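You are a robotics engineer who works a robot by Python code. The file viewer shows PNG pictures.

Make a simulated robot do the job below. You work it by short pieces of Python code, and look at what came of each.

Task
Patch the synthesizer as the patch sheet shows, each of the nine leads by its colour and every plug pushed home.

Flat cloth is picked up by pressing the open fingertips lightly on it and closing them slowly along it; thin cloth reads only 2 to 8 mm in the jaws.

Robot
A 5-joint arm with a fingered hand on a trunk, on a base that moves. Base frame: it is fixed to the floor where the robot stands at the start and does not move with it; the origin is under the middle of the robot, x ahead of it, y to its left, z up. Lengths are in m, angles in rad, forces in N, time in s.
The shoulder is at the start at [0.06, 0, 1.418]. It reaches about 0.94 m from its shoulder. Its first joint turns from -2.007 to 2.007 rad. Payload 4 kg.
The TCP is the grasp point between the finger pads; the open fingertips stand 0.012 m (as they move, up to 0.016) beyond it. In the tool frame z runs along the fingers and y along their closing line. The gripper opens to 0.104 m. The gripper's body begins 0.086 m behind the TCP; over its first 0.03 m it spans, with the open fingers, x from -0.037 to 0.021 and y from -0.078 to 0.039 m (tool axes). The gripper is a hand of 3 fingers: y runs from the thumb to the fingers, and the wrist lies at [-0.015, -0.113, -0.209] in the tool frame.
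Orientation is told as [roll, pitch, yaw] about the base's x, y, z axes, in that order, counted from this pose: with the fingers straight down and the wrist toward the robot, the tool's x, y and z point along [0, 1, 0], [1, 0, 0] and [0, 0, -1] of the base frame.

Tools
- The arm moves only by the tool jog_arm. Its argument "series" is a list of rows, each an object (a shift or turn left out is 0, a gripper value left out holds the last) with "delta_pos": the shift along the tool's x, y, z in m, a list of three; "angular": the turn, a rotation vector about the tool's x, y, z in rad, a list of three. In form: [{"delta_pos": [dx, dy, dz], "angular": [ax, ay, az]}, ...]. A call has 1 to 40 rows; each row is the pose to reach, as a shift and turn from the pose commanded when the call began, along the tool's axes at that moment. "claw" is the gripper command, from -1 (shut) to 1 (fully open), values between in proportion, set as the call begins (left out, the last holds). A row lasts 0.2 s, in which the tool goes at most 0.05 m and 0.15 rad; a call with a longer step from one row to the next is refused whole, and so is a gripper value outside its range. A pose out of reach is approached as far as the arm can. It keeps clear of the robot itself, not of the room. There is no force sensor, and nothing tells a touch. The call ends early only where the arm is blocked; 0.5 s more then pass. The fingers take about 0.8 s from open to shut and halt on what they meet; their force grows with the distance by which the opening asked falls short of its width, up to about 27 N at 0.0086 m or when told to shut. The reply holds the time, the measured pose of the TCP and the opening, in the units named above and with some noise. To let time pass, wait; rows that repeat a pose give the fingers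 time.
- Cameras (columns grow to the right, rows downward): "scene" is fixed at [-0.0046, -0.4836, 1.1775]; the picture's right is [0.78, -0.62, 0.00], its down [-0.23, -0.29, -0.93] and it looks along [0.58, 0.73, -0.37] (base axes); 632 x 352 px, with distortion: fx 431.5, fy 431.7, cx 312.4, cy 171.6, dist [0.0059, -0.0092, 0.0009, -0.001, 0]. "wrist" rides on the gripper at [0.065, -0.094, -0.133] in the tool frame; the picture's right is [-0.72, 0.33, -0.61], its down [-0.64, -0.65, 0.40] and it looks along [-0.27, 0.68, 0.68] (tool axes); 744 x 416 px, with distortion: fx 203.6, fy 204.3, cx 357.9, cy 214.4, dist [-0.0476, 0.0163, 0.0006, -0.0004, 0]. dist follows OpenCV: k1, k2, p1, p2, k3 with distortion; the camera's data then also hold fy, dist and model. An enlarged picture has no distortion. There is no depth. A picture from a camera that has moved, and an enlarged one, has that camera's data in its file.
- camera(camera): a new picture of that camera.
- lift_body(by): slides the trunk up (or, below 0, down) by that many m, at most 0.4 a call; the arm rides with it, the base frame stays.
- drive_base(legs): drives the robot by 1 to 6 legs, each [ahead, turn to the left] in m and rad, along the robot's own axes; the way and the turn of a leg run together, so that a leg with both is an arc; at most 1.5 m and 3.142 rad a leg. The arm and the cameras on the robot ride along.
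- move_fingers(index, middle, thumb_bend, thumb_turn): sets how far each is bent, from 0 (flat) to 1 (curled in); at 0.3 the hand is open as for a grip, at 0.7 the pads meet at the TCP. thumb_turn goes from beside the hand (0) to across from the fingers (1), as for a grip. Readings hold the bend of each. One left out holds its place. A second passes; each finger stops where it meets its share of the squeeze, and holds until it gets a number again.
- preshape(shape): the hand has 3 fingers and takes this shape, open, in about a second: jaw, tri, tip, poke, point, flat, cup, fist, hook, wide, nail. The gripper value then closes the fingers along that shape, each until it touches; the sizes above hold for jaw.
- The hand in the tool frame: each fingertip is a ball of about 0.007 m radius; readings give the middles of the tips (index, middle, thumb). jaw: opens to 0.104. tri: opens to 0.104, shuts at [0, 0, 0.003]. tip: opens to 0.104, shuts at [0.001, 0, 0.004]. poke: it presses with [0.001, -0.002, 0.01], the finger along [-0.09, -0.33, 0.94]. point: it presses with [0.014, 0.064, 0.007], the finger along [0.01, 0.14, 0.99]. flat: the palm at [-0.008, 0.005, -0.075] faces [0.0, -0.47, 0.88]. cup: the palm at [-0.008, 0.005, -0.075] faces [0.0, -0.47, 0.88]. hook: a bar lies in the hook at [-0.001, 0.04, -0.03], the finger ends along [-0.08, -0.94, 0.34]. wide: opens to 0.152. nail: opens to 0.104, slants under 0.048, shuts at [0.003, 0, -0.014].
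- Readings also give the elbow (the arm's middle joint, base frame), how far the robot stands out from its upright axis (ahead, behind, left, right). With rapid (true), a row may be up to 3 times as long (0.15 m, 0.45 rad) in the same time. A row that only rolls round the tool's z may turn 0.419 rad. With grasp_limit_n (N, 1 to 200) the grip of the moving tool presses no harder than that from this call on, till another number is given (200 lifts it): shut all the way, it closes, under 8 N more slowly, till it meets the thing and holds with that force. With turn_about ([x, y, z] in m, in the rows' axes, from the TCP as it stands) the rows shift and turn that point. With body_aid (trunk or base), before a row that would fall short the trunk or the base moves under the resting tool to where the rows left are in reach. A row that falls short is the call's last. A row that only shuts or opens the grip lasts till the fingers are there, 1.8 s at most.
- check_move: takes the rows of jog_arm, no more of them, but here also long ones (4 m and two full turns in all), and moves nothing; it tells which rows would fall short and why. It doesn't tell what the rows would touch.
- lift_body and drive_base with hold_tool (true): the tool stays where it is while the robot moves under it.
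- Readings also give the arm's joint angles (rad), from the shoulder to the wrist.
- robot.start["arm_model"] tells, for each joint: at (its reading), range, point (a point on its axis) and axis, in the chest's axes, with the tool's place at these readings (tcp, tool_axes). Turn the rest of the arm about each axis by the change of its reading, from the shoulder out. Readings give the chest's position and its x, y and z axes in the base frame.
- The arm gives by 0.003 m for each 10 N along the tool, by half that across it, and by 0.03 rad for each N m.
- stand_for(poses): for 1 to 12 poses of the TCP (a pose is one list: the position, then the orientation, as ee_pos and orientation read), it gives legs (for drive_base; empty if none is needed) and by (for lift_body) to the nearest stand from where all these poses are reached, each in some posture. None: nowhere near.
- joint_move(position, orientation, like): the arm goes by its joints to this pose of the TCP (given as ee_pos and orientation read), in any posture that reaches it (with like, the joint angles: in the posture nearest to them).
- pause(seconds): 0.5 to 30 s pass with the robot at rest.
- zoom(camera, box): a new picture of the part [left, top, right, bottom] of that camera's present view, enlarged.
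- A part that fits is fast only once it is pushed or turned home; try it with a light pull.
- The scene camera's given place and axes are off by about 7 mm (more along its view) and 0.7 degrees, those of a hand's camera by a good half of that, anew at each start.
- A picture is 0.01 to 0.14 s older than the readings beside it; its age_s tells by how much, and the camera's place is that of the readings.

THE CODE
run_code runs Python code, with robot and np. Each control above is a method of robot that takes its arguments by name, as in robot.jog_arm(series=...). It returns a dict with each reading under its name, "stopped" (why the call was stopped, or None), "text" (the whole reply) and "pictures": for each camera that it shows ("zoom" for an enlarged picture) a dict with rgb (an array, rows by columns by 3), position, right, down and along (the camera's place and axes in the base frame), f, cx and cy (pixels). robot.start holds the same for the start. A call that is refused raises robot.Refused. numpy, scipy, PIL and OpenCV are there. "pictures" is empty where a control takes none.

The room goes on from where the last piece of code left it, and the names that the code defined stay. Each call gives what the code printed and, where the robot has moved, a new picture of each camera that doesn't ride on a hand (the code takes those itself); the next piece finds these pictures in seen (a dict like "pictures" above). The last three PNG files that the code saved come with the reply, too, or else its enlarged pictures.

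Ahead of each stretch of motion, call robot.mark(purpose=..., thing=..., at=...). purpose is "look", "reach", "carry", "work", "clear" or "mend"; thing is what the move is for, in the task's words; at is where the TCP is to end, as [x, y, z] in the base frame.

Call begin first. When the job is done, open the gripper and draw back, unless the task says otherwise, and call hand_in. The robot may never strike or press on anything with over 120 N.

Request:
begin()

```text
The code runs in /workdir/runs/start0.
t: 0.0
ee_pos: [0.2797, 0.1816, 0.9571]
orientation: [0.047, -0.493, 0.588]
opening: 0.1035
shape: jaw
bend: [0.3, 0.3, 0.3, 0.97]
fingertips: [[0.0063, 0.0586, 0.0027], [-0.0113, 0.0585, 0.0044], [-0.0005, -0.0582, 0.0017]]
joint angles: [-0.63, 1.684, 0.0, 2.328, 0.0, -2.011, 0.045]
elbow: [0.3281, 0.1975, 1.3412]
trunk travel left (down, up): [-0.931, 0.059]
robot x, y, heading: [0.0018, 0.0024, 0.0]
stands out: [0.413, 0.286, 0.326, 0.326]
chest position: [0.0005, 0.0005, 1.4172]
chest axes: [[1.0, 0.0, 0.0], [0.0, 1.0, -0.0002], [0.0, 0.0002, 1.0]]
at 0 s; pictures: scene
```

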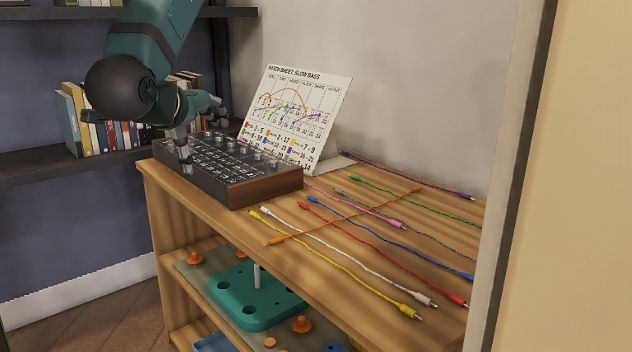

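```python
import pprint, numpy as np
from PIL import Image
s=robot.start
for k,v in s.items():
    if k=='pictures':
        for c,p in v.items():
            print(c,{kk:(vv if kk!='rgb' else vv.shape) for kk,vv in p.items()})
    else: print(k, v)
r=robot.zoom(camera='scene',box=[230,55,370,185])
z=r['pictures']['zoom']; print({kk:(vv if kk!='rgb' else vv.shape) for kk,vv in z.items()})
Image.fromarray(z['rgb']).save('sheet.png')
r=robot.zoom(camera='scene',box=[140,110,320,220])
Image.fromarray(r['pictures']['zoom']['rgb']).save('synth.png')
r=robot.camera(camera='wrist')
z=r['pictures']['wrist']; print({kk:(vv if kk!='rgb' else vv.shape) for kk,vv in z.items()})
Image.fromarray(z['rgb']).save('wrist.png')
```

```text
stopped None
text t: 0.0
ee_pos: [0.2797, 0.1816, 0.9571]
orientation: [0.047, -0.493, 0.588]
opening: 0.1035
shape: jaw
bend: [0.3, 0.3, 0.3, 0.97]
fingertips: [[0.0063, 0.0586, 0.0027], [-0.0113, 0.0585, 0.0044], [-0.0005, -0.0582, 0.0017]]
joint angles: [-0.63, 1.684, 0.0, 2.328, 0.0, -2.011, 0.045]
elbow: [0.3281, 0.1975, 1.3412]
trunk travel left (down, up): [-0.931, 0.059]
robot x, y, heading: [0.0018, 0.0024, 0.0]
stands out: [0.413, 0.286, 0.326, 0.326]
chest position: [0.0005, 0.0005, 1.4172]
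chest axes: [[1.0, 0.0, 0.0], [0.0, 1.0, -0.0002], [0.0, 0.0002, 1.0]]
t 0.0
ee_pos [0.2797, 0.1816, 0.9571]
orientation [0.047, -0.493, 0.588]
opening 0.1035
shape jaw
bend [0.3, 0.3, 0.3, 0.97]
fingertips [[0.0063, 0.0586, 0.0027], [-0.0113, 0.0585, 0.0044], [-0.0005, -0.0582, 0.0017]]
joint angles [-0.63, 1.684, 0.0, 2.328, 0.0, -2.011, 0.045]
elbow [0.3281, 0.1975, 1.3412]
trunk travel left (down, up) [-0.931, 0.059]
robot x, y, heading [0.0018, 0.0024, 0.0]
stands out [0.413, 0.286, 0.326, 0.326]
chest position [0.0005, 0.0005, 1.4172]
chest axes [[1.0, 0.0, 0.0], [0.0, 1.0, -0.0002], [0.0, 0.0002, 1.0]]
scene {'position': array([-0.0046, -0.4836,  1.1775]), 'right': array([ 0.7847, -0.6198,  0.    ]), 'down': array([-0.2292, -0.2901, -0.9292]), 'along': array([ 0.5759,  0.7291, -0.3697]), 'f': 431.5, 'cx': 312.4, 'cy': 171.6, 'fy': 431.7, 'dist': array([ 0.0059, -0.0092,  0.0009, -0.001 ,  0.    ]), 'model': 'radial', 'age_s': 0.062, 'rgb': (352, 632, 3)}
wrist {'position': array([0.1259, 0.1485, 1.03  ]), 'right': array([ 0.4277, -0.6126,  0.6648]), 'down': array([ 0.0363, -0.7231, -0.6897]), 'along': array([ 0.9032,  0.3191, -0.287 ]), 'f': 203.6, 'cx': 357.9, 'cy': 214.4, 'fy': 204.3, 'dist': array([-0.0476,  0.0163,  0.0006, -0.0004,  0.    ]), 'model': 'radial', 'age_s': 0.038, 'rgb': (416, 744, 3)}
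arm_model {'at': [-0.62971, 1.68407, 0.0, 2.32879, 0.0, -2.0101, 0.04625], 'range': [[-1.95477, 1.95477], [-0.31416, 2.70526], [0.0, 0.0], [0.03491, 2.56563], [0.0, 0.0], [-2.00713, 2.00713], [-3.00197, 3.00197]], 'point': [[0.06, -0.0002, -0.0999], [0.06, -0.0002, 0.0001], [0.1417, 0.0594, -0.0114], [0.3291, 0.1959, -0.0754], [0.2784, 0.1589, -0.1771], [0.1292, 0.0503, -0.3323], [0.1806, 0.0877, -0.3616]], 'axis': [[0.0, 0.0002, -1.0], [-0.5889, 0.8082, 0.0001], [0.0, 0.0, 0.0], [-0.5889, 0.8082, 0.0001], [0.0, 0.0, 0.0], [-0.5889, 0.8082, 0.0001], [0.7339, 0.5349, -0.4186]], 'slides': [False, False, False, False, False, False, False], 'tcp': [0.2805, 0.1812, -0.4623], 'tool_axes': [[-0.5727, 0.8187, 0.042], [0.7334, 0.4887, 0.4726], [0.3664, 0.3015, -0.8803]]}
{'position': array([-0.0046, -0.4836,  1.1775]), 'right': array([ 0.7847, -0.6198,  0.    ]), 'down': array([-0.2292, -0.2901, -0.9292]), 'along': array([ 0.5759,  0.7291, -0.3697]), 'f': 1165.1, 'cx': 349.3, 'cy': 314.8, 'age_s': 0.062, 'rgb': (351, 632, 3)}
{'position': array([0.1259, 0.1485, 1.03  ]), 'right': array([ 0.4277, -0.6126,  0.6648]), 'down': array([ 0.0363, -0.7231, -0.6897]), 'along': array([ 0.9032,  0.3191, -0.287 ]), 'f': 203.6, 'cx': 357.9, 'cy': 214.4, 'fy': 204.3, 'dist': array([-0.0476,  0.0163,  0.0006, -0.0004,  0.    ]), 'model': 'radial', 'age_s': 0.038, 'rgb': (416, 744, 3)}
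at 0 s; pictures: sheet.png, synth.png, wrist.png
```

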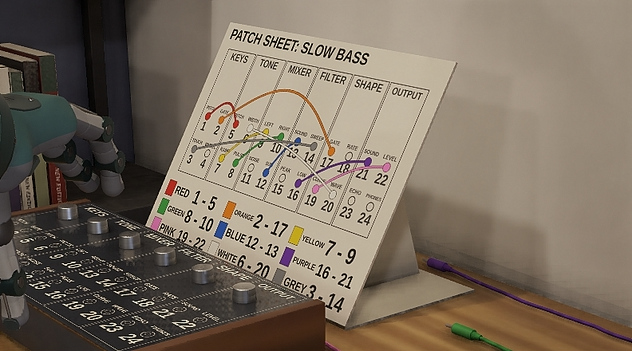

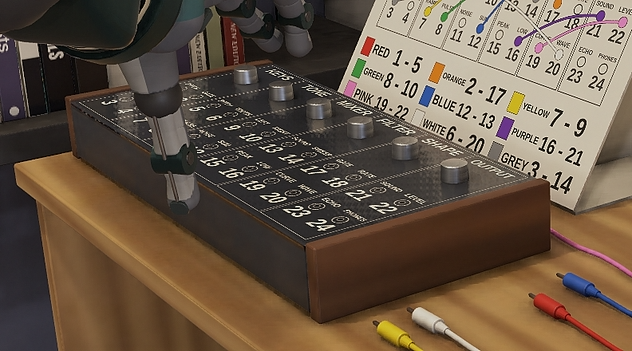

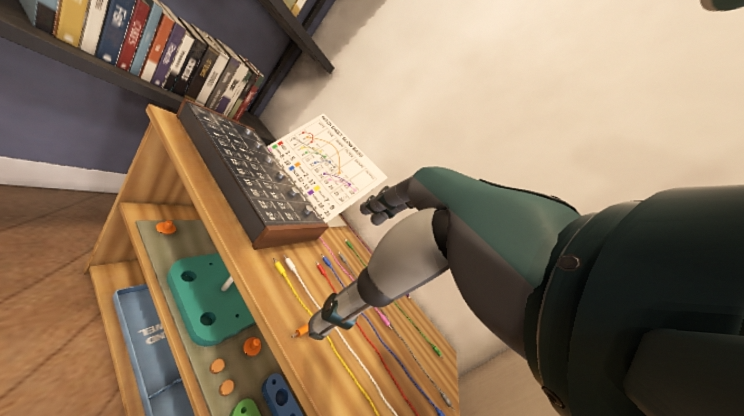

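```python
def zm(cam,box,name=None):
    r=robot.zoom(camera=cam,box=box); z=r['pictures']['zoom']
    if name: Image.fromarray(z['rgb']).save(name)
    return z
z1=zm('scene',[235,115,340,175],'a.png')
z2=zm('scene',[235,160,375,255],'b.png')
z3=zm('scene',[320,140,500,240],'c.png')
```

```text
at 0 s; pictures: a.png, b.png, c.png
```

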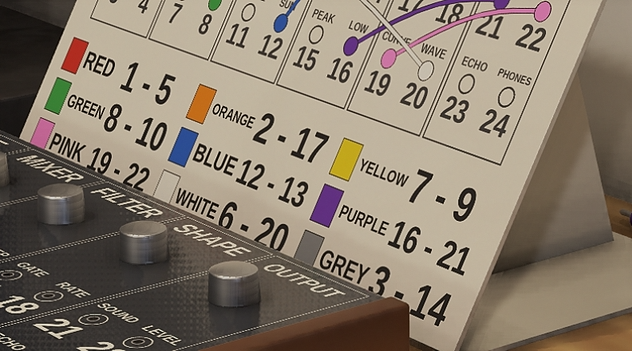

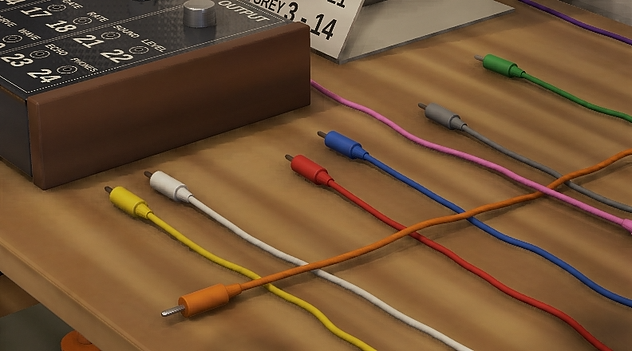

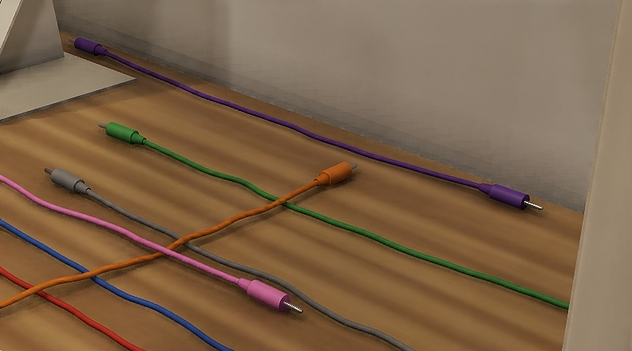

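```python
z4=zm('scene',[340,235,500,325],'a.png')
z5=zm('scene',[150,125,255,185],'b.png')
z6=zm('scene',[200,135,305,195],'c.png')
```

```text
at 0 s; pictures: a.png, b.png, c.png
```

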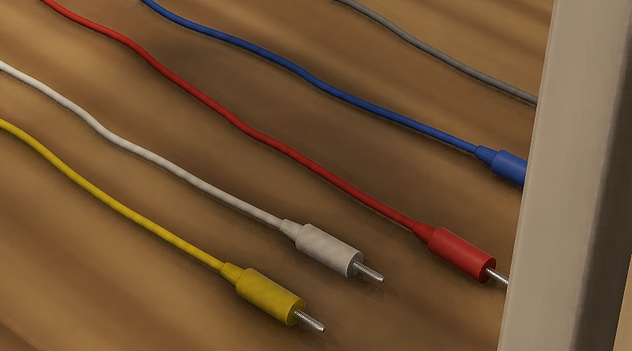

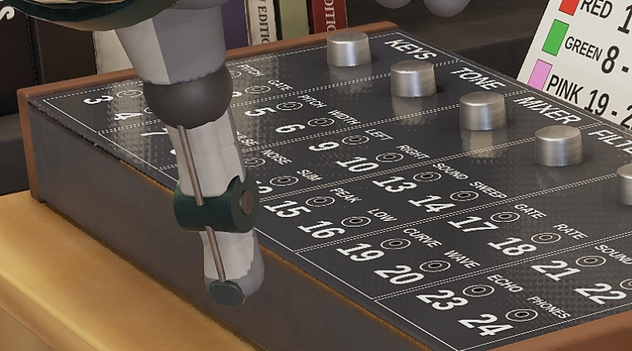

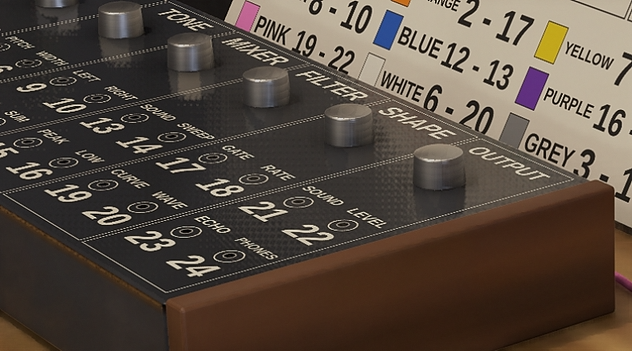

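```python
import cv2
def ray(p,uv):
    u,v=uv
    if 'dist' in p and p.get('dist') is not None and np.any(p['dist']):
        K=np.array([[p['f'],0,p['cx']],[0,p.get('fy',p['f']),p['cy']],[0,0,1]])
        n=cv2.undistortPointsIter(np.array([[[u,v]]],float),K,np.array(p['dist']),None,None,(3,100,1e-10))[0,0]
    else:
        n=np.array([(u-p['cx'])/p['f'],(v-p['cy'])/p.get('fy',p['f'])])
    d=n[0]*np.array(p['right'])+n[1]*np.array(p['down'])+np.array(p['along'])
    return np.array(p['position']),d/np.linalg.norm(d)
def proj(p,X):
    X=np.atleast_2d(X)-p['position']
    c=np.stack([X@p['right'],X@p['down'],X@p['along']],1)
    x=c[:,0]/c[:,2];y=c[:,1]/c[:,2]
    if 'dist' in p and p.get('dist') is not None:
        k1,k2,p1,p2,k3=p['dist'];r2=x*x+y*y;rad=1+k1*r2+k2*r2*r2+k3*r2**3
        x,y=x*rad+2*p1*x*y+p2*(r2+2*x*x),y*rad+p1*(r2+2*y*y)+2*p2*x*y
    return np.stack([p['f']*x+p['cx'],p.get('fy',p['f'])*y+p['cy']],1)
def tri(*obs):
    A=np.zeros((3,3));b=np.zeros(3);rs=[]
    for p,uv in obs:
        o,d=ray(p,uv);M=np.eye(3)-np.outer(d,d);A+=M;b+=M@o;rs.append((o,M))
    X=np.linalg.solve(A,b)
    return X,[np.linalg.norm(M@(X-o)) for o,M in rs]
def onz(p,uv,z):
    o,d=ray(p,uv);return o+d*(z-o[2])/d[2]
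np.set_printoptions(precision=4,suppress=True,linewidth=160)
w1=zm('wrist',[150,90,400,260],'a.png')
w2=zm('wrist',[240,200,400,350],'b.png')
w3=zm('wrist',[300,280,520,416],'c.png')
for w in (w1,w2,w3): print({kk:(vv if kk!='rgb' else vv.shape) for kk,vv in w.items()})
```

```text
{'position': array([0.1259, 0.1485, 1.03  ]), 'right': array([ 0.4277, -0.6126,  0.6648]), 'down': array([ 0.0363, -0.7231, -0.6897]), 'along': array([ 0.9032,  0.3191, -0.287 ]), 'f': 483.8, 'cx': 576.6, 'cy': 305.5, 'age_s': 0.038, 'rgb': (417, 744, 3)}
{'position': array([0.1259, 0.1485, 1.03  ]), 'right': array([ 0.4277, -0.6126,  0.6648]), 'down': array([ 0.0363, -0.7231, -0.6897]), 'along': array([ 0.9032,  0.3191, -0.287 ]), 'f': 553.4, 'cx': 478.0, 'cy': 39.7, 'age_s': 0.038, 'rgb': (417, 744, 3)}
{'position': array([0.1259, 0.1485, 1.03  ]), 'right': array([ 0.4277, -0.6126,  0.6648]), 'down': array([ 0.0363, -0.7231, -0.6897]), 'along': array([ 0.9032,  0.3191, -0.287 ]), 'f': 599.2, 'cx': 212.8, 'cy': -194.0, 'age_s': 0.038, 'rgb': (417, 744, 3)}
at 0 s; pictures: a.png, b.png, c.png
```

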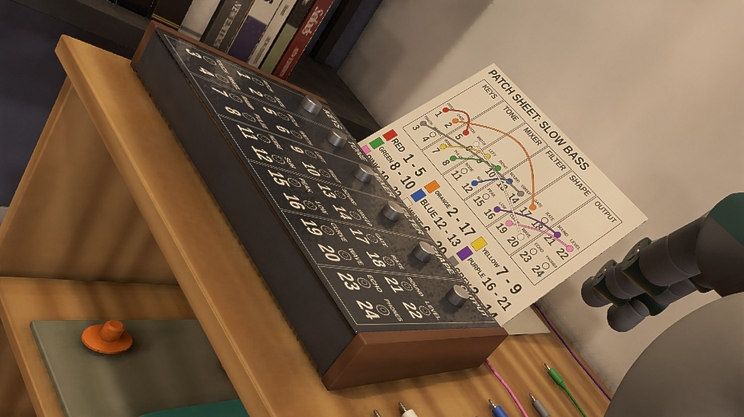

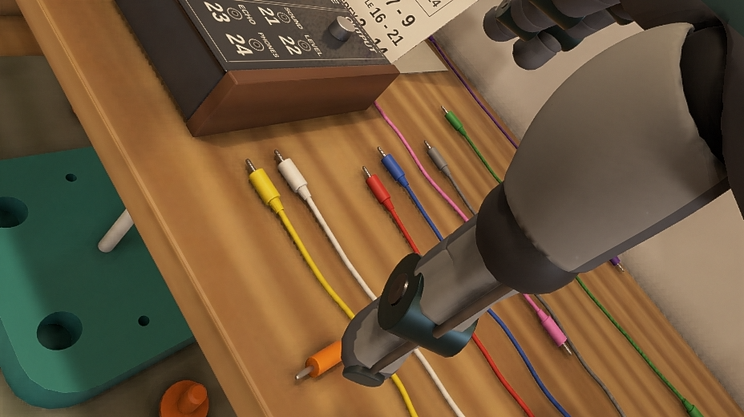

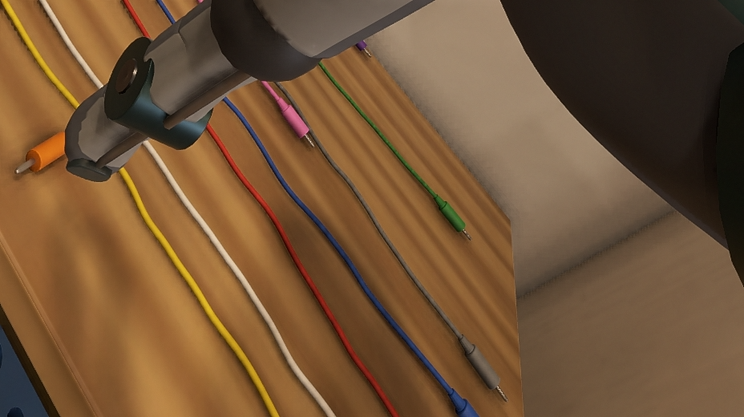

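```python
prs={'yel':((106,188),(248,160)),'wh':((146,173),(277,151)),'red':((287,156),(364,167)),'blue':((319,133),(379,148)),'grey':((420,105),(426,141)),'green':((477,57),(443,107)),'or':((163,316),(297,377)),'syn_fr_b':((42,190),(194,137)),'syn_br_t':((310,24),(399,72)),'syn_br_b':((311,105),(366,110)),'j24':((67,70),(258,45)),'j22':((140,52),(306,46))}
for k,(a,b) in prs.items():
    print(k,*tri((z2,a),(w2,b)))
print('pink',*tri((z3,(302,310)),(w3,(313,146))))
print('purple',*tri((z3,(542,208)),(w3,(370,56))))
print('j3',*tri((z5,(130,94)),(w1,(209,58))))
print('j24',*tri((z5,(521,315)),(w1,(383,310))))
```

```text
yel [0.4471 0.332  0.7135] [np.float64(0.002881230561029931), np.float64(0.0028812305610299315)]
wh [0.4788 0.3346 0.7139] [np.float64(0.003194417688224756), np.float64(0.0031944176882249126)]
red [0.5664 0.2981 0.7142] [np.float64(0.003357419993653885), np.float64(0.003357419993653828)]
blue [0.6057 0.314  0.7144] [np.float64(0.0036490979044546236), np.float64(0.003649097904454596)]
grey [0.6924 0.3076 0.715 ] [np.float64(0.004523394476505484), np.float64(0.004523394476505352)]
green [0.7883 0.3514 0.7143] [np.float64(0.004667437534293683), np.float64(0.004667437534293684)]
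or [0.3911 0.1753 0.7141] [np.float64(0.002351382532270725), np.float64(0.0023513825322706555)]
syn_fr_b [0.4185 0.3647 0.708 ] [np.float64(0.002891547483286377), np.float64(0.0028915474832864087)]
syn_br_t [0.6407 0.3708 0.7692] [np.float64(0.0030077340148743485), np.float64(0.003007734014874228)]
syn_br_b [0.6401 0.3687 0.7071] [np.float64(0.0035689890460110477), np.float64(0.0035689890460111127)]
j24 [0.4639 0.4058 0.7683] [np.float64(0.003718245192737661), np.float64(0.003718245192737751)]
j22 [0.5212 0.4065 0.7676] [np.float64(0.004421515397445807), np.float64(0.004421515397445487)]
pink [0.6725 0.0417 0.7156] [np.float64(0.002517831130901538), np.float64(0.00251783113090146)]
purple [0.9275 0.0363 0.7145] [np.float64(0.003848969554792826), np.float64(0.0038489695547927437)]
j3 [0.4704 0.8631 0.753 ] [np.float64(0.005327935311986057), np.float64(0.005327935311986158)]
j24 [0.4641 0.407  0.7677] [np.float64(0.0031495327958303014), np.float64(0.0031495327958302403)]
at 0 s; pictures: none, as the robot has not moved
```

```python
def tiles(cam,box,tw=105,th=58,ov=8):
    out=[]
    l,t,r_,b=box
    xs=np.arange(l,r_-ov,tw-ov); ys=np.arange(t,b-ov,th-ov)
    W,H=(632,352) if cam=='scene' else (744,416)
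    for x in xs:
        for y in ys:
            x0=min(x,W-tw);y0=min(y,H-th)
            out.append(zm(cam,[int(x0),int(y0),int(x0+tw),int(y0+th)]))
    return out
def ortho(pics,xr,yr,z,res=0.001,grid=0.05):
    # picture: up = +x, right = -y
    xs=np.arange(xr[1],xr[0],-res); ys=np.arange(yr[1],yr[0],-res)
    X,Y=np.meshgrid(xs,ys,indexing='ij'); P=np.stack([X.ravel(),Y.ravel(),np.full(X.size,z)],1)
    img=np.zeros(X.shape+(3,),np.uint8); best=np.zeros(X.shape)
    for p in pics:
        uv=proj(p,P).astype(np.float32); H,W=p['rgb'].shape[:2]
        u=uv[:,0].reshape(X.shape);v=uv[:,1].reshape(X.shape)
        front=(((P-p['position'])@p['along'])>0.01).reshape(X.shape)
        m=np.minimum(np.minimum(u,W-1-u),np.minimum(v,H-1-v))*front
        w=cv2.remap(p['rgb'],u,v,cv2.INTER_LINEAR)
        sel=m>best; img[sel]=w[sel]; best[sel]=m[sel]
    if grid:
        img=np.ascontiguousarray(img)
        for gx in np.arange(np.ceil(xr[0]/grid)*grid,xr[1],grid):
            i=int(round((xr[1]-gx)/res)); cv2.line(img,(0,i),(8,i),(0,255,255),1); cv2.putText(img,'%.2f'%gx,(9,i+4),0,0.35,(0,255,255),1)
            for gy in np.arange(np.ceil(yr[0]/grid)*grid,yr[1],grid):
                j=int(round((yr[1]-gy)/res)); cv2.circle(img,(j,i),1,(0,255,255),-1)
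        for gy in np.arange(np.ceil(yr[0]/grid)*grid,yr[1],grid):
            j=int(round((yr[1]-gy)/res)); cv2.putText(img,'%.2f'%gy,(j-14,10),0,0.35,(0,255,255),1)
    return img
T0=tiles('scene',[130,100,510,352])
W0=tiles('wrist',[130,70,500,416],tw=124,th=69)
print(len(T0),len(W0))
Image.fromarray(ortho(T0,(0.3,1.05),(-0.35,1.0),0.715,0.001)).save('a.png')
Image.fromarray(ortho(W0,(0.3,1.05),(-0.35,1.0),0.715,0.001)).save('b.png')
Image.fromarray(ortho(W0,(0.38,0.68),(0.33,0.93),0.768,0.0005)).save('c.png')
```

```text
20 24
at 0 s; pictures: a.png, b.png, c.png
```

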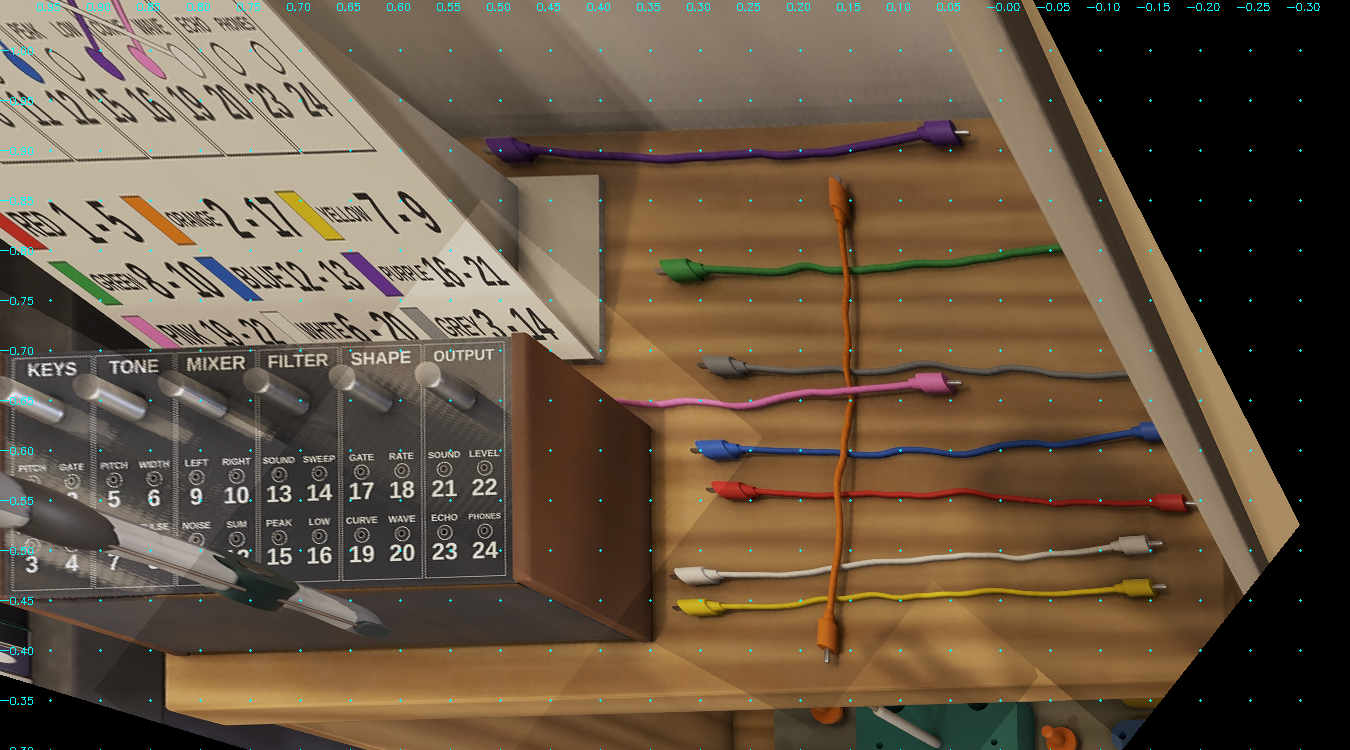

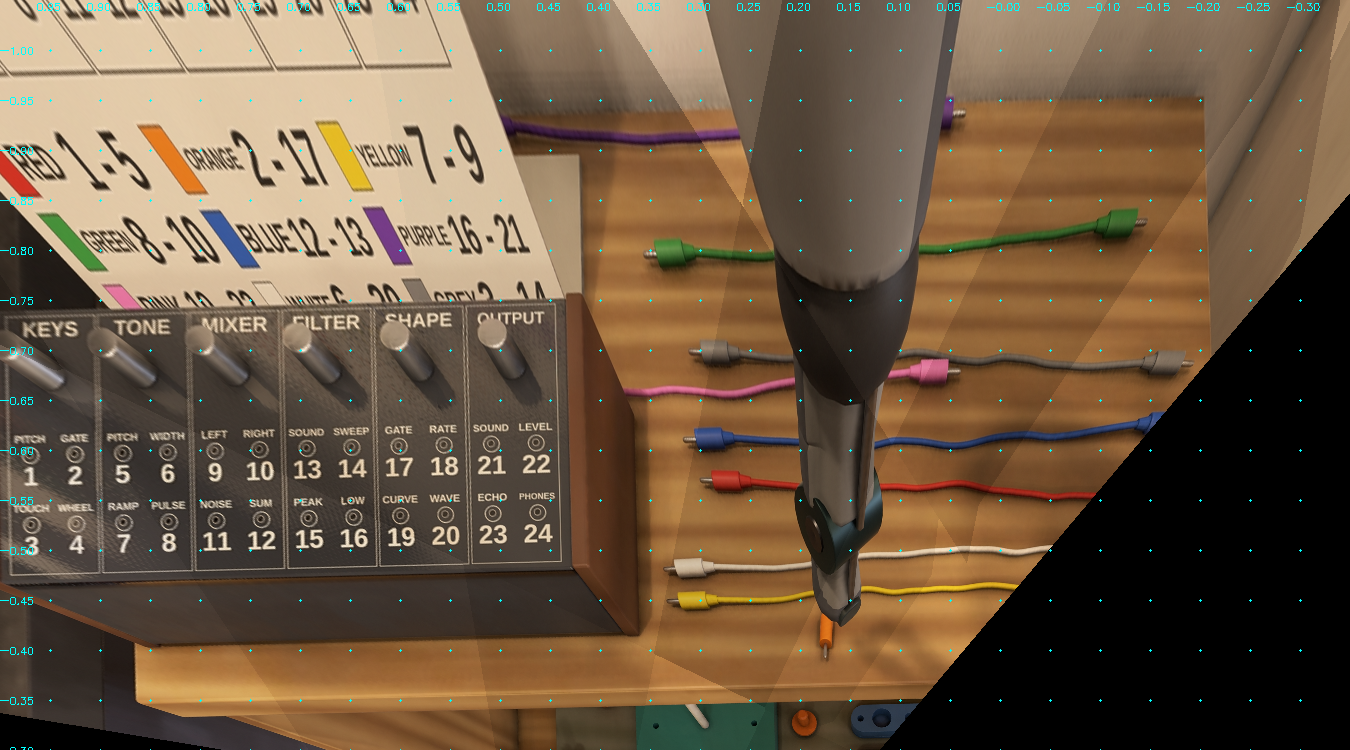

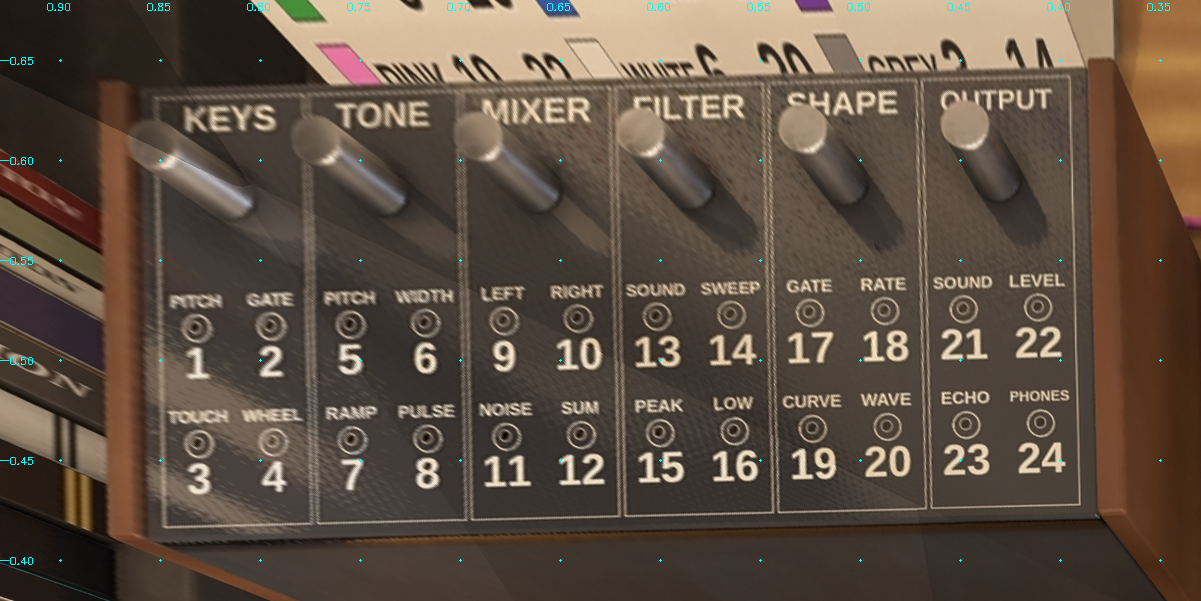

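```python
rs=[robot.camera(camera='wrist') for i in range(6)]
print(rs[0].keys())
for r in rs: print(r.get('t'),r.get('ee_pos'),r.get('orientation'),r.get('joint angles'),r['pictures']['wrist']['position'],r['pictures']['wrist']['along'])
za=zm('scene',[330,185,435,243],'a.png')
zb=zm('scene',[240,195,345,253],'b.png')
zc=zm('scene',[385,275,490,333],'c.png')
```

```text
dict_keys(['stopped', 'text', 'taken', 'pictures'])
None None None None [0.1259 0.1485 1.03  ] [ 0.9032  0.3191 -0.287 ]
None None None None [0.1259 0.1485 1.03  ] [ 0.9032  0.3191 -0.287 ]
None None None None [0.1259 0.1485 1.03  ] [ 0.9032  0.3191 -0.287 ]
None None None None [0.1259 0.1485 1.03  ] [ 0.9032  0.3191 -0.287 ]
None None None None [0.1259 0.1485 1.03  ] [ 0.9032  0.3191 -0.287 ]
None None None None [0.1259 0.1485 1.03  ] [ 0.9032  0.3191 -0.287 ]
at 0 s; pictures: a.png, b.png, c.png
```

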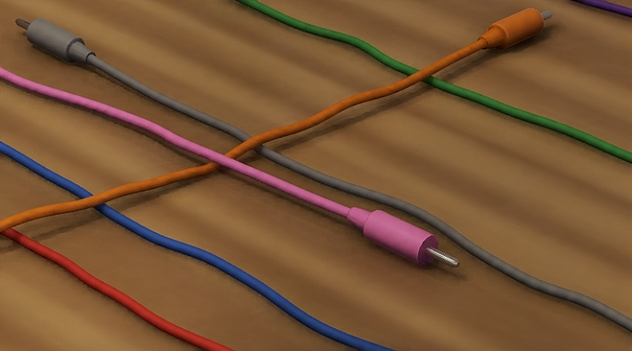

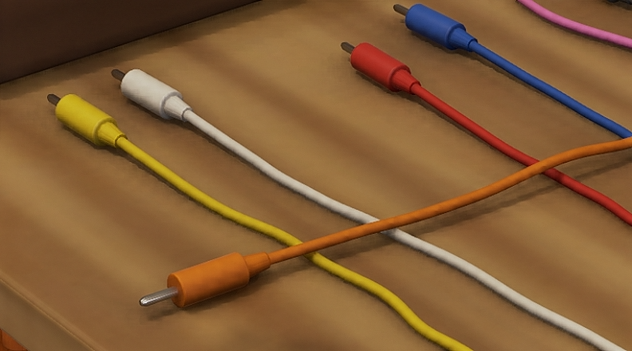

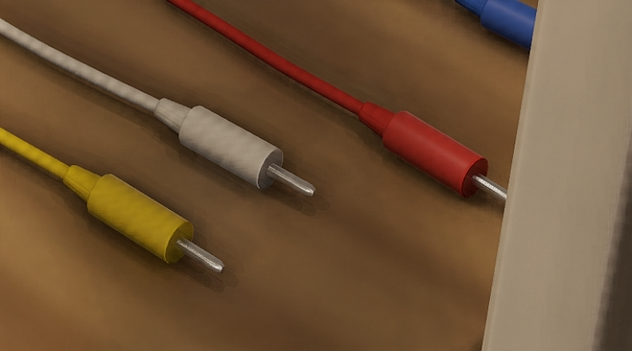

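```python
pts={'tip':(223,269),'face':(180,243),'rear':(102,194),'sr':(68,174)}
P={k:onz(zc,v,0.715) for k,v in pts.items()}
for k in P: print(k,P[k],np.linalg.norm(P[k]-P['tip']))
print('depth',(P['face']-zc['position'])@zc['along'],zc['f'])
pts={'tip':(140,302),'face':(177,291),'rear':(243,269),'sr':(270,260)}
P={k:onz(zb,v,0.715) for k,v in pts.items()}
for k in P: print(k,P[k],np.linalg.norm(P[k]-P['tip']))
from scipy.spatial.transform import Rotation as Rot
from scipy.optimize import least_squares
am=robot.start['arm_model']
q0=np.array(am['at']);PT=np.array(am['point']);AX=np.array(am['axis']);RNG=np.array(am['range'])
R0=np.array(am['tool_axes']).T; U,_,Vt=np.linalg.svd(R0);R0=U@Vt; tcp0=np.array(am['tcp'])
def fk(q,allp=False):
    R=np.eye(3);t=np.zeros(3);ps=[]
    for i in range(7):
        ps.append(R@PT[i]+t)
        if np.linalg.norm(AX[i])<.5: continue
        Ri=Rot.from_rotvec(AX[i]/np.linalg.norm(AX[i])*(q[i]-q0[i])).as_matrix()
        t=R@(PT[i]-Ri@PT[i])+t;R=R@Ri
    if allp: return R@tcp0+t,R@R0,ps
    return R@tcp0+t,R@R0
RB=np.array([[0,1,0],[1,0,0],[0,0,-1]],float).T
def ori2R(o): return Rot.from_euler('xyz',o).as_matrix()@RB
def R2ori(R): return Rot.from_matrix(R@RB.T).as_euler('xyz')
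print(R0, ori2R(robot.start['orientation']),R2ori(R0))
print('axis in tool',R0.T@AX[6],'wrist in tool',R0.T@(PT[5]-tcp0),R0.T@(PT[6]-tcp0))
print(fk(np.zeros(7),True))
wp=robot.start['pictures']['wrist'];Rt=ori2R(robot.start['orientation'])
print(Rt.T@(wp['position']-robot.start['ee_pos']),Rt.T@wp['right'],Rt.T@wp['down'],Rt.T@wp['along'])
a=zm('wrist',[280,150,480,345],'a.png')
b=zm('scene',[150,80,270,180],'b.png')
```

```text
tip [ 0.4641 -0.166   0.715 ] 0.0
face [ 0.4632 -0.1527  0.715 ] 0.013357967540594777
rear [ 0.4622 -0.127   0.715 ] 0.03901142600570284
sr [ 0.4613 -0.1158  0.715 ] 0.05026711539213947
depth 0.6816986237215368 2597.3
tip [0.3877 0.174  0.715 ] 0.0
face [0.4014 0.1723 0.715 ] 0.013790408459299614
rear [0.4272 0.1703 0.715 ] 0.03965911251816907
sr [0.438  0.1695 0.715 ] 0.050474812852473835
[[-0.5727  0.7334  0.3664]
 [ 0.8187  0.4887  0.3015]
 [ 0.042   0.4726 -0.8803]] [[-0.5726  0.733   0.3673]
 [ 0.8188  0.4886  0.3013]
 [ 0.0414  0.4733 -0.8799]] [ 0.0477 -0.4922  0.5878]
axis in tool [0.     0.6018 0.7986] wrist in tool [-0.0151 -0.1135 -0.2093] [-0.0151 -0.0714 -0.1534]
(array([0.0955, 0.0148, 0.9296]), array([[ 0.0001, -0.7986,  0.6019],
       [ 1.    , -0.    , -0.0001],
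       [ 0.0001,  0.6019,  0.7986]]), [array([ 0.06  , -0.0002, -0.0999]), array([ 0.06  , -0.0002,  0.0001]), array([ 0.06  , -0.0002,  0.1019]), array([ 0.0974, -0.0002,  0.3395]), array([ 0.06  , -0.0003,  0.453 ]), array([ 0.0601, -0.0003,  0.6941]), array([ 0.0601, -0.0003,  0.7641])])
[ 0.064  -0.0944 -0.1306] [-0.719   0.3288 -0.6125] [-0.6414 -0.6531  0.4023] [-0.2678  0.6821  0.6804]
at 0 s; pictures: a.png, b.png
```

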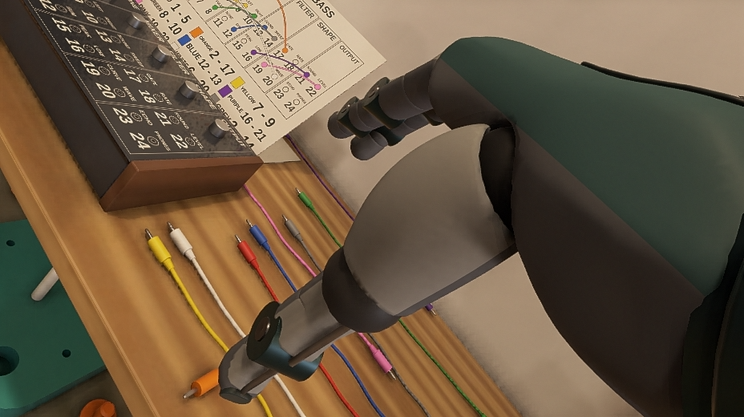

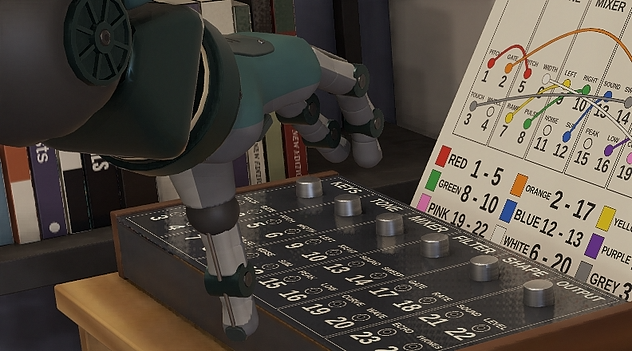

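```python
for k,v,z in [('tip',(459,264),.7145),('face',(428,251),.7145),('rear',(370,224),.7145),('g1',(400,207),.710),('g2',(430,219),.710),('g3',(470,247),.710),('g0',(360,197),.710)]:
    print(k,onz(za,v,z))
a=zm('scene',[60,20,240,160],'a.png')
print(proj(a,wp['position']))
b=zm('wrist',[0,200,380,416],'b.png')
Image.fromarray(ortho(W0+[wp],(-0.2,0.9),(0.0,1.6),0.0,0.002,0.1)).save('c.png')
```

```text
tip [0.6688 0.039  0.7145]
face [0.6675 0.0523 0.7145]
rear [0.6664 0.0795 0.7145]
g1 [0.6921 0.0871 0.71  ]
g2 [0.6937 0.0736 0.71  ]
g3 [0.6885 0.0499 0.71  ]
g0 [0.6862 0.1021 0.71  ]
[[192.0738 240.3236]]
at 0 s; pictures: a.png, b.png, c.png
```

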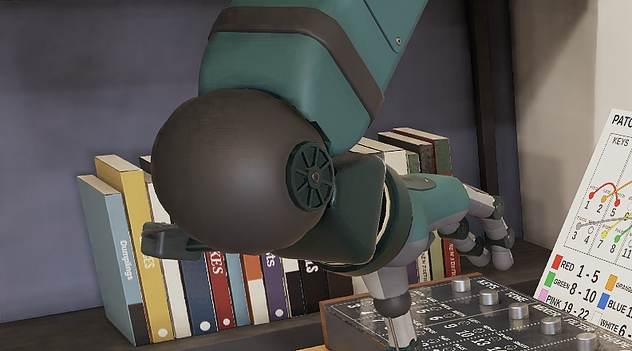

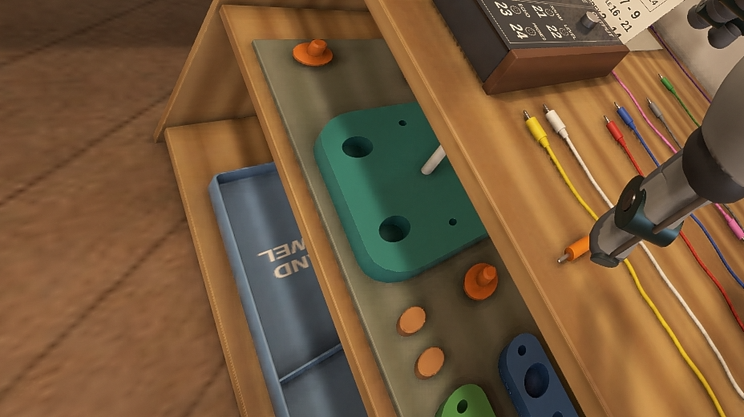

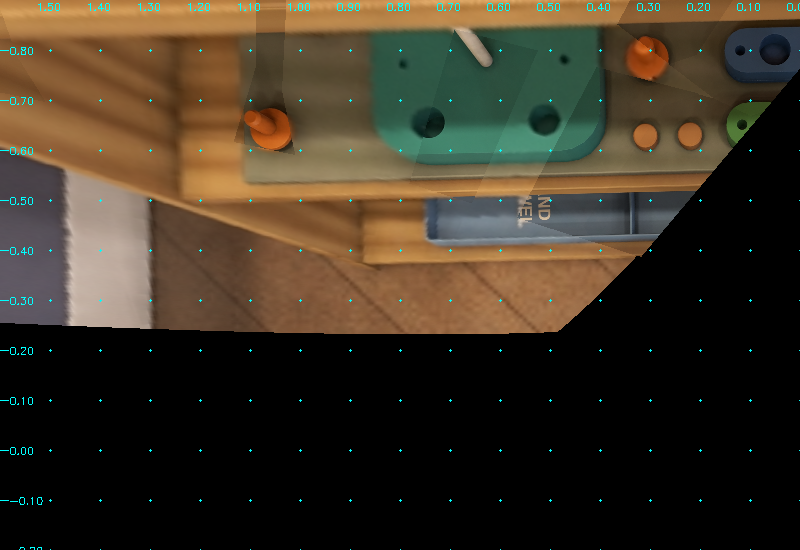

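```python
D2R=np.pi/180
CH0=np.array(robot.start['chest position'])
CAM_T=R0.T@(wp['position']-(tcp0+CH0)); CAM_R=R0.T@np.stack([wp['right'],wp['down'],wp['along']],1)
U,_,Vt=np.linalg.svd(CAM_R);CAM_R=U@Vt
print(CAM_T,CAM_R)
WT=R0.T@(PT[5]-tcp0)
RREF=np.array([[0,1,0],[0.6018,0,0.7986],[0.7986,0,-0.6018]]).T;U,_,Vt=np.linalg.svd(RREF);RREF=U@Vt
AT=np.array([0,0.6018,0.7986]);AT/=np.linalg.norm(AT)
ST={'chest':CH0.copy(),'head':0.0}
def shoulder():
    h=ST['head'];return ST['chest']+np.array([0.06*np.cos(h)+0.0002*np.sin(h),0.06*np.sin(h)-0.0002*np.cos(h),0])
def mkR(al,p,r): return Rot.from_euler('ZYX',[al,p,r]).as_matrix()@RREF
def solveR(pos,p,r,S=None):
    S=shoulder() if S is None else S
    w=Rot.from_euler('ZYX',[0,p,r]).as_matrix()@RREF@WT
    d=np.array(pos)[:2]-S[:2];D=np.linalg.norm(d)
    al=np.arctan2(d[1],d[0])+np.arcsin(w[1]/D)
    return mkR(al,p,r),al
def prOf(pos,R,S=None):
    S=shoulder() if S is None else S
    W=pos+R@WT;al=np.arctan2(W[1]-S[1],W[0]-S[0])
    M=Rot.from_euler('z',-al).as_matrix()@R@RREF.T
    p=np.arctan2(-M[2,0],M[0,0])
    M2=Rot.from_euler('y',-p).as_matrix()@M
    return p,np.arctan2(M2[2,1],M2[1,1]),al,M[1,0]
L1=np.hypot(0.0374,0.3394);O1=np.arctan2(0.0374,0.3394);L2=np.hypot(0.0373,0.3546);O2=np.arctan2(0.0373,0.3546)
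def ikq(pos,p,r,S=None):
    S=shoulder() if S is None else S
    R,al=solveR(pos,p,r,S);W=pos+R@WT-S
    h=W[0]*np.cos(al)+W[1]*np.sin(al);v=W[2];d=np.hypot(h,v)
    if d>L1+L2: return None
    g=np.arctan2(h,v);b1=np.arccos((L1**2+d*d-L2**2)/(2*L1*d));b2=np.arccos((L2**2+d*d-L1**2)/(2*L2*d))
    q2=g-b1-O1;f=g+b2+O2;q4=f-q2;q6=p+np.pi/2-f
    return np.array([-(al-ST['head']),q2,0,q4,0,q6,r])
def toolpose(pic):
    Rc=np.stack([pic['right'],pic['down'],pic['along']],1);U,_,Vt=np.linalg.svd(Rc);Rc=U@Vt
    R=Rc@CAM_R.T;return pic['position']-R@CAM_T,R
def tiltpr(theta):
    # horizontal closing line; tool z leaning by theta (rad) from straight down; >0: fingers point to the left
    p=np.arcsin(0.7986*np.cos(theta))
    f=lambda r:(mkR(0,p,r)[:,1][2])
    c=np.clip(0.6018*np.sin(p)/(0.7986*np.cos(p)),-1,1);r=np.arccos(c)
    for s in (1,-1):
        if mkR(0,p,s*r)[1,2]*theta>=0: return p,s*r
p_,r_,al_,e_=prOf(tcp0+CH0,R0);print(p_,r_,al_,e_,ikq(tcp0+CH0,p_,r_),q0)
for t in (-60,-45,-30,0,30,45,60):
    p,r=tiltpr(t*D2R);R=mkR(0,p,r);print(t,p/D2R,r/D2R,R[:,1],R[:,2])
```

```text
[ 0.0648 -0.0945 -0.1329] [[-0.7185 -0.6418 -0.2681]
 [ 0.3284 -0.6528  0.6827]
 [-0.6131  0.4025  0.6798]]
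0.43189182297714324 0.04656886352712577 0.6304269063227592 -0.0005950184492113125 [-0.6299  1.684   0.      2.329   0.     -2.0103  0.0466] [-0.6297  1.6841  0.      2.3288  0.     -2.0101  0.0462]
-60 23.534425390479466 -70.84046933121842 [0.6564 0.7544 0.    ] [ 0.6533 -0.5685 -0.5   ]
-45 34.381147254732646 -58.96141770196019 [0.7292 0.6843 0.    ] [ 0.4839 -0.5157 -0.7071]
-30 43.75752224195858 -43.81535097844874 [0.8332 0.5529 0.    ] [ 0.2765 -0.4167 -0.866 ]
0 52.996619399460826 0.8233630084135825 [ 0.9999 -0.0115 -0.    ] [ 0.0001  0.0086 -1.    ]
30 43.75752224195858 43.81535097844874 [ 0.8332 -0.5529  0.    ] [ 0.2765  0.4167 -0.866 ]
45 34.381147254732646 58.96141770196019 [ 0.7292 -0.6843  0.    ] [ 0.4839  0.5157 -0.7071]
60 23.534425390479466 70.84046933121842 [ 0.6564 -0.7544  0.    ] [ 0.6533  0.5685 -0.5   ]
at 0 s; pictures: none, as the robot has not moved
```

```python
LOG=[]
def upd(r):
    ST['chest']=np.array(r['chest position']);ax=np.array(r['chest axes']);ST['head']=np.arctan2(ax[0][1],ax[0][0]);ST['r']=r
    LOG.append({k:v for k,v in r.items() if k not in('pictures','text')})
def meas():
    pic=robot.camera(camera='wrist')['pictures']['wrist'];ST['wpic']=pic
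    return toolpose(pic)
CMD={'pos':tcp0+CH0,'R':R0.copy()}
def cur():
    p,r,al,e=prOf(CMD['pos'],CMD['R']);return CMD['pos'].copy(),p,r
def rows_from(poses):
    P0,Rr=CMD['pos'],CMD['R']
    return [{'delta_pos':[float(x) for x in Rr.T@(P-P0)],'angular':[float(x) for x in Rot.from_matrix(Rr.T@R).as_rotvec()]} for P,R in poses]
def plan(wps,v=0.04,w=0.12,ease=True,rnd=0.0):
    # wps: list of (pos,p,r[,v]); returns evenly timed poses along the polyline, corners rounded by rnd (in rows)
    P,p,r=cur();K=[np.r_[P,p,r]];T=[0]
    for wpt in wps:
        k=np.r_[wpt[0],wpt[1],wpt[2]];vv=wpt[3] if len(wpt)>3 else v
        n=20;Rs=[solveR((K[-1]+(k-K[-1])*s)[:3],*(K[-1]+(k-K[-1])*s)[3:])[0] for s in np.linspace(0,1,n+1)]
        ang=max(Rot.from_matrix(Rs[i].T@Rs[i+1]).magnitude() for i in range(n))*n
        T.append(T[-1]+max(np.linalg.norm(k[:3]-K[-1][:3])/vv,ang/w,1e-3));K.append(k)
    K=np.array(K);T=np.array(T)
    f=lambda t:np.array([np.interp(t,T,K[:,j]) for j in range(5)])
    if ease: rnd=max(rnd,0.5)
    n=int(np.ceil(T[-1]+2*rnd-1e-6));ts=np.linspace(-rnd,T[-1]+rnd,n+1)[1:]
    out=[]
    for t in ts:
        k=np.mean([f(t+d) for d in np.linspace(-rnd,rnd,9)],0) if rnd>0 else f(t)
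        out.append((k[:3],solveR(k[:3],k[3],k[4])[0],k[3],k[4]))
    return out
def qcheck(pl):
    bad=[]
    for i,(P,R,p,r) in enumerate(pl):
        q=ikq(P,p,r)
        if q is None: bad.append((i,'reach'));continue
        for j in (0,1,3,5,6):
            if q[j]<RNG[j,0]-0.01 or q[j]>RNG[j,1]+0.01: bad.append((i,j,round(q[j],3)))
    return bad
def claw(op): return float(np.clip(-1+2*op/0.104,-1,1))
def status(r=None):
    r=r or ST['r'];P,R=meas();ST['P'],ST['R']=P,R
    print('t',r['t'],'stopped',r['stopped'],'open',r['opening'],'bend',r['bend'],'chest',r['chest position'])
    print(' cmd',CMD['pos'],'meas',P,'err mm',(P-CMD['pos'])*1e3,'rot mrad',Rot.from_matrix(R@CMD['R'].T).as_rotvec()*1e3,'ee-meas',(np.array(r['ee_pos'])-P)*1e3)
    print(' tips',r['fingertips'])
def go(wps,op=None,lim=None,hold=0,quiet=False,**kw):
    pl=plan(wps,**kw) if wps else []
    bad=qcheck(pl)
    if bad: raise Exception('joint limits %s'%bad)
    ps=[(a[0],a[1]) for a in pl]
    ps+= [ps[-1] if ps else (CMD['pos'],CMD['R'])]*hold
    r=None
    for i in range(0,len(ps),40):
        ch=ps[i:i+40];args={'series':rows_from(ch)}
        if i==0 and op is not None: args['claw']=claw(op)
        if i==0 and lim is not None: args['grasp_limit_n']=lim
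        r=robot.jog_arm(**args);upd(r);CMD['pos'],CMD['R']=ch[-1][0].copy(),ch[-1][1].copy()
        if r['stopped']: print('STOPPED',r['text']);break
    if not quiet: status(r)
    return r
def lift(by):
    c0=ST['chest'].copy();r=robot.lift_body(by=by);upd(r);CMD['pos']=CMD['pos']+np.array([0,0,by]);return r
pv,rv=tiltpr(0.0);rv=0.0
def natural(pos,az):
    # pose with level closing line square to a plug whose pin points to azimuth az
    R,al=solveR(pos,pv,0);best=None
    def f(t):
        p,r=tiltpr(t[0]) if abs(t[0])>0.02 else (pv,t[0]*1.66)
        R,_=solveR(pos,p,r);return [R[0,1]*np.cos(az)+R[1,1]*np.sin(az)]
    t=least_squares(f,[0.1],bounds=(-1.4,1.4)).x[0]
    p,r=tiltpr(t) if abs(t)>0.02 else (pv,t*1.66)
    return p,r,t
P1=np.array([0.670,0.068,0.7145]);print(natural(P1,-87*D2R))
pn,rn,tn=natural(P1,-87*D2R)
pl=plan([(P1+[0,0,0.275],pn,rn)]);print(len(pl),qcheck(pl))
print(robot.check_move(series=rows_from([(a[0],a[1]) for a in pl]))['text'])
robot.mark(purpose='reach',thing='pink lead, its free plug',at=[0.670,0.068,0.72])
r=robot.preshape(shape='tip');upd(r);print(r['text'])
r=go([(P1+[0,0,0.275],pn,rn)],op=0.026)
print(r['text'])
r=lift(-0.2);status(r)
Image.fromarray(ST['wpic']['rgb']).save('a.png')
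uv=proj(seen['scene'] if 'seen' in globals() else robot.start['pictures']['scene'],ST['P'])[0]
b=zm('scene',[int(uv[0]-110),int(uv[1]-90),int(uv[0]+90),int(uv[1]+50)],'b.png')
```

```text
(np.float64(0.9246422138507437), np.float64(0.039385348221190754), np.float64(0.022077425571008145))
12 []
every row is in reach
fingertips at the last pose, as now bent (base frame): [[0.727, 0.077, 0.987], [0.729, 0.06, 0.986], [0.611, 0.065, 0.988]]
t: 0.9
ee_pos: [0.2797, 0.1816, 0.9571]
orientation: [0.047, -0.493, 0.588]
opening: 0.103
shape: tip
bend: [0.31, 0.9, 0.3, 0.97]
fingertips: [[0.0009, 0.0576, 0.0031], [-0.0092, -0.004, -0.0423], [-0.0005, -0.0582, 0.0017]]
joint angles: [-0.63, 1.684, 0.0, 2.328, 0.0, -2.011, 0.045]
elbow: [0.3281, 0.1975, 1.3412]
trunk travel left (down, up): [-0.931, 0.059]
robot x, y, heading: [0.0018, 0.0024, 0.0]
stands out: [0.413, 0.286, 0.326, 0.326]
chest position: [0.0005, 0.0005, 1.4172]
chest axes: [[1.0, 0.0, 0.0], [0.0, 1.0, -0.0002], [0.0, 0.0002, 1.0]]
t 3.8 stopped None open 0.0252 bend [0.6, 0.93, 0.6, 1.0] chest [0.0004, 0.0004, 1.4172]
 cmd [0.67   0.068  0.9895] meas [0.6705 0.0667 0.9922] err mm [ 0.4521 -1.3406  2.6681] rot mrad [-0.6205 -3.8334 -0.6059] ee-meas [-1.1521  0.9406 -0.2681]
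 tips [[-0.0004, 0.0192, 0.0042], [-0.0089, -0.0044, -0.0469], [0.0, -0.0205, 0.0034]]
t: 3.8
ee_pos: [0.6693, 0.0676, 0.9919]
orientation: [0.022, -0.003, 0.053]
opening: 0.0252
shape: tip
bend: [0.6, 0.93, 0.6, 1.0]
fingertips: [[-0.0004, 0.0192, 0.0042], [-0.0089, -0.0044, -0.0469], [0.0, -0.0205, 0.0034]]
joint angles: [-0.084, 1.18, 0.0, 1.567, 0.0, -0.255, 0.038]
elbow: [0.3857, 0.029, 1.514]
joints allow a turn about the tool's z of: [0.0, 0.0]
trunk travel left (down, up): [-0.931, 0.059]
robot x, y, heading: [0.0018, 0.0024, 0.0]
stands out: [0.714, 0.286, 0.326, 0.326]
chest position: [0.0004, 0.0004, 1.4172]
chest axes: [[1.0, 0.0, 0.0001], [0.0, 1.0, -0.0001], [-0.0001, 0.0001, 1.0]]
t 7.0 stopped None open 0.0252 bend [0.6, 0.93, 0.6, 1.0] chest [0.0005, 0.0006, 1.2194]
 cmd [0.67   0.068  0.7895] meas [0.6694 0.067  0.7912] err mm [-0.6304 -0.9593  1.6775] rot mrad [ 0.3226 -4.4727 -0.0468] ee-meas [ 1.1304  0.1593 -0.3775]
 tips [[-0.0004, 0.0192, 0.0042], [-0.0089, -0.0044, -0.0469], [0.0, -0.0205, 0.0034]]
at 7 s; pictures: scene, a.png, b.png
```

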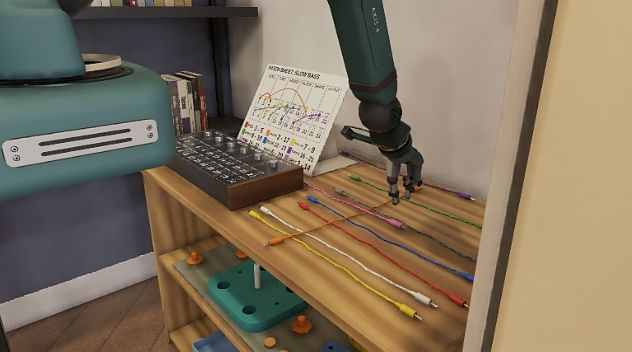

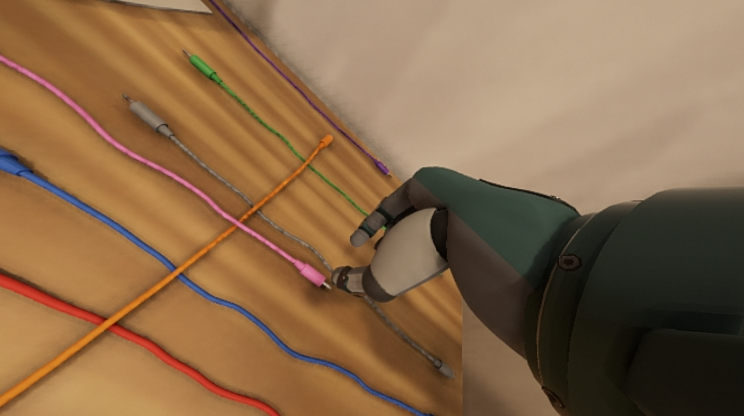

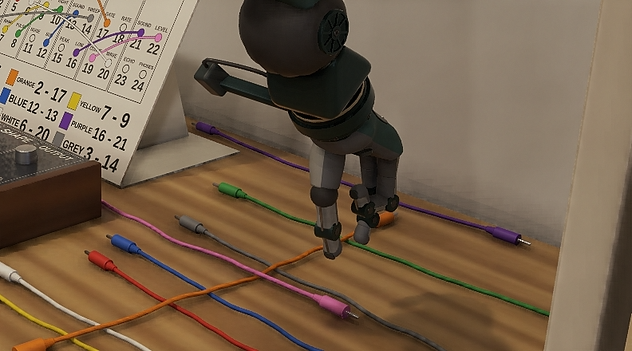

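```python
SC=robot.start['pictures']['scene']
def zat(cam,X,k=6,name=None):
    pic=SC if cam=='scene' else robot.camera(camera='wrist')['pictures']['wrist']
    W,H=(632,352) if cam=='scene' else (744,416)
    u,v=proj(pic,X)[0];w,h=W/k,H/k
    l=min(max(u-w/2,0),W-w);t=min(max(v-h/2,0),H-h)
    return zm(cam,[int(l),int(t),int(l+w),int(t+h)],name)
def tipsW():
    return [ST['P']+ST['R']@np.array(t) for t in ST['r']['fingertips']]
def draw(pic,pts,name,col=(0,255,0),rad=None,up=2):
    im=cv2.resize(pic['rgb'],None,fx=up,fy=up,interpolation=cv2.INTER_CUBIC)
    for X in pts:
        u,v=(proj(pic,X)[0]+0.5)*up-0.5
        cv2.drawMarker(im,(int(round(u)),int(round(v))),col,cv2.MARKER_CROSS,7,1)
        if rad: cv2.circle(im,(int(round(u)),int(round(v))),int(round(up*pic['f']*rad/((X-pic['position'])@pic['along']))),col,1)
    Image.fromarray(im).save(name)
tw=tipsW()
h1s=zat('scene',ST['P']+[0,0,0.015]);draw(h1s,tw,'a.png',rad=0.007)
h1w=zat('wrist',ST['P']+[0,0,-0.01],k=4.5);draw(h1w,tw,'b.png',rad=0.007)
W1=tiles('wrist',[0,0,500,416],tw=124,th=69)
Image.fromarray(ortho(W1,(0.45,1.0),(-0.25,0.55),0.7145,0.0006)).save('c.png')
```

```text
at 7 s; pictures: a.png, b.png, c.png
```

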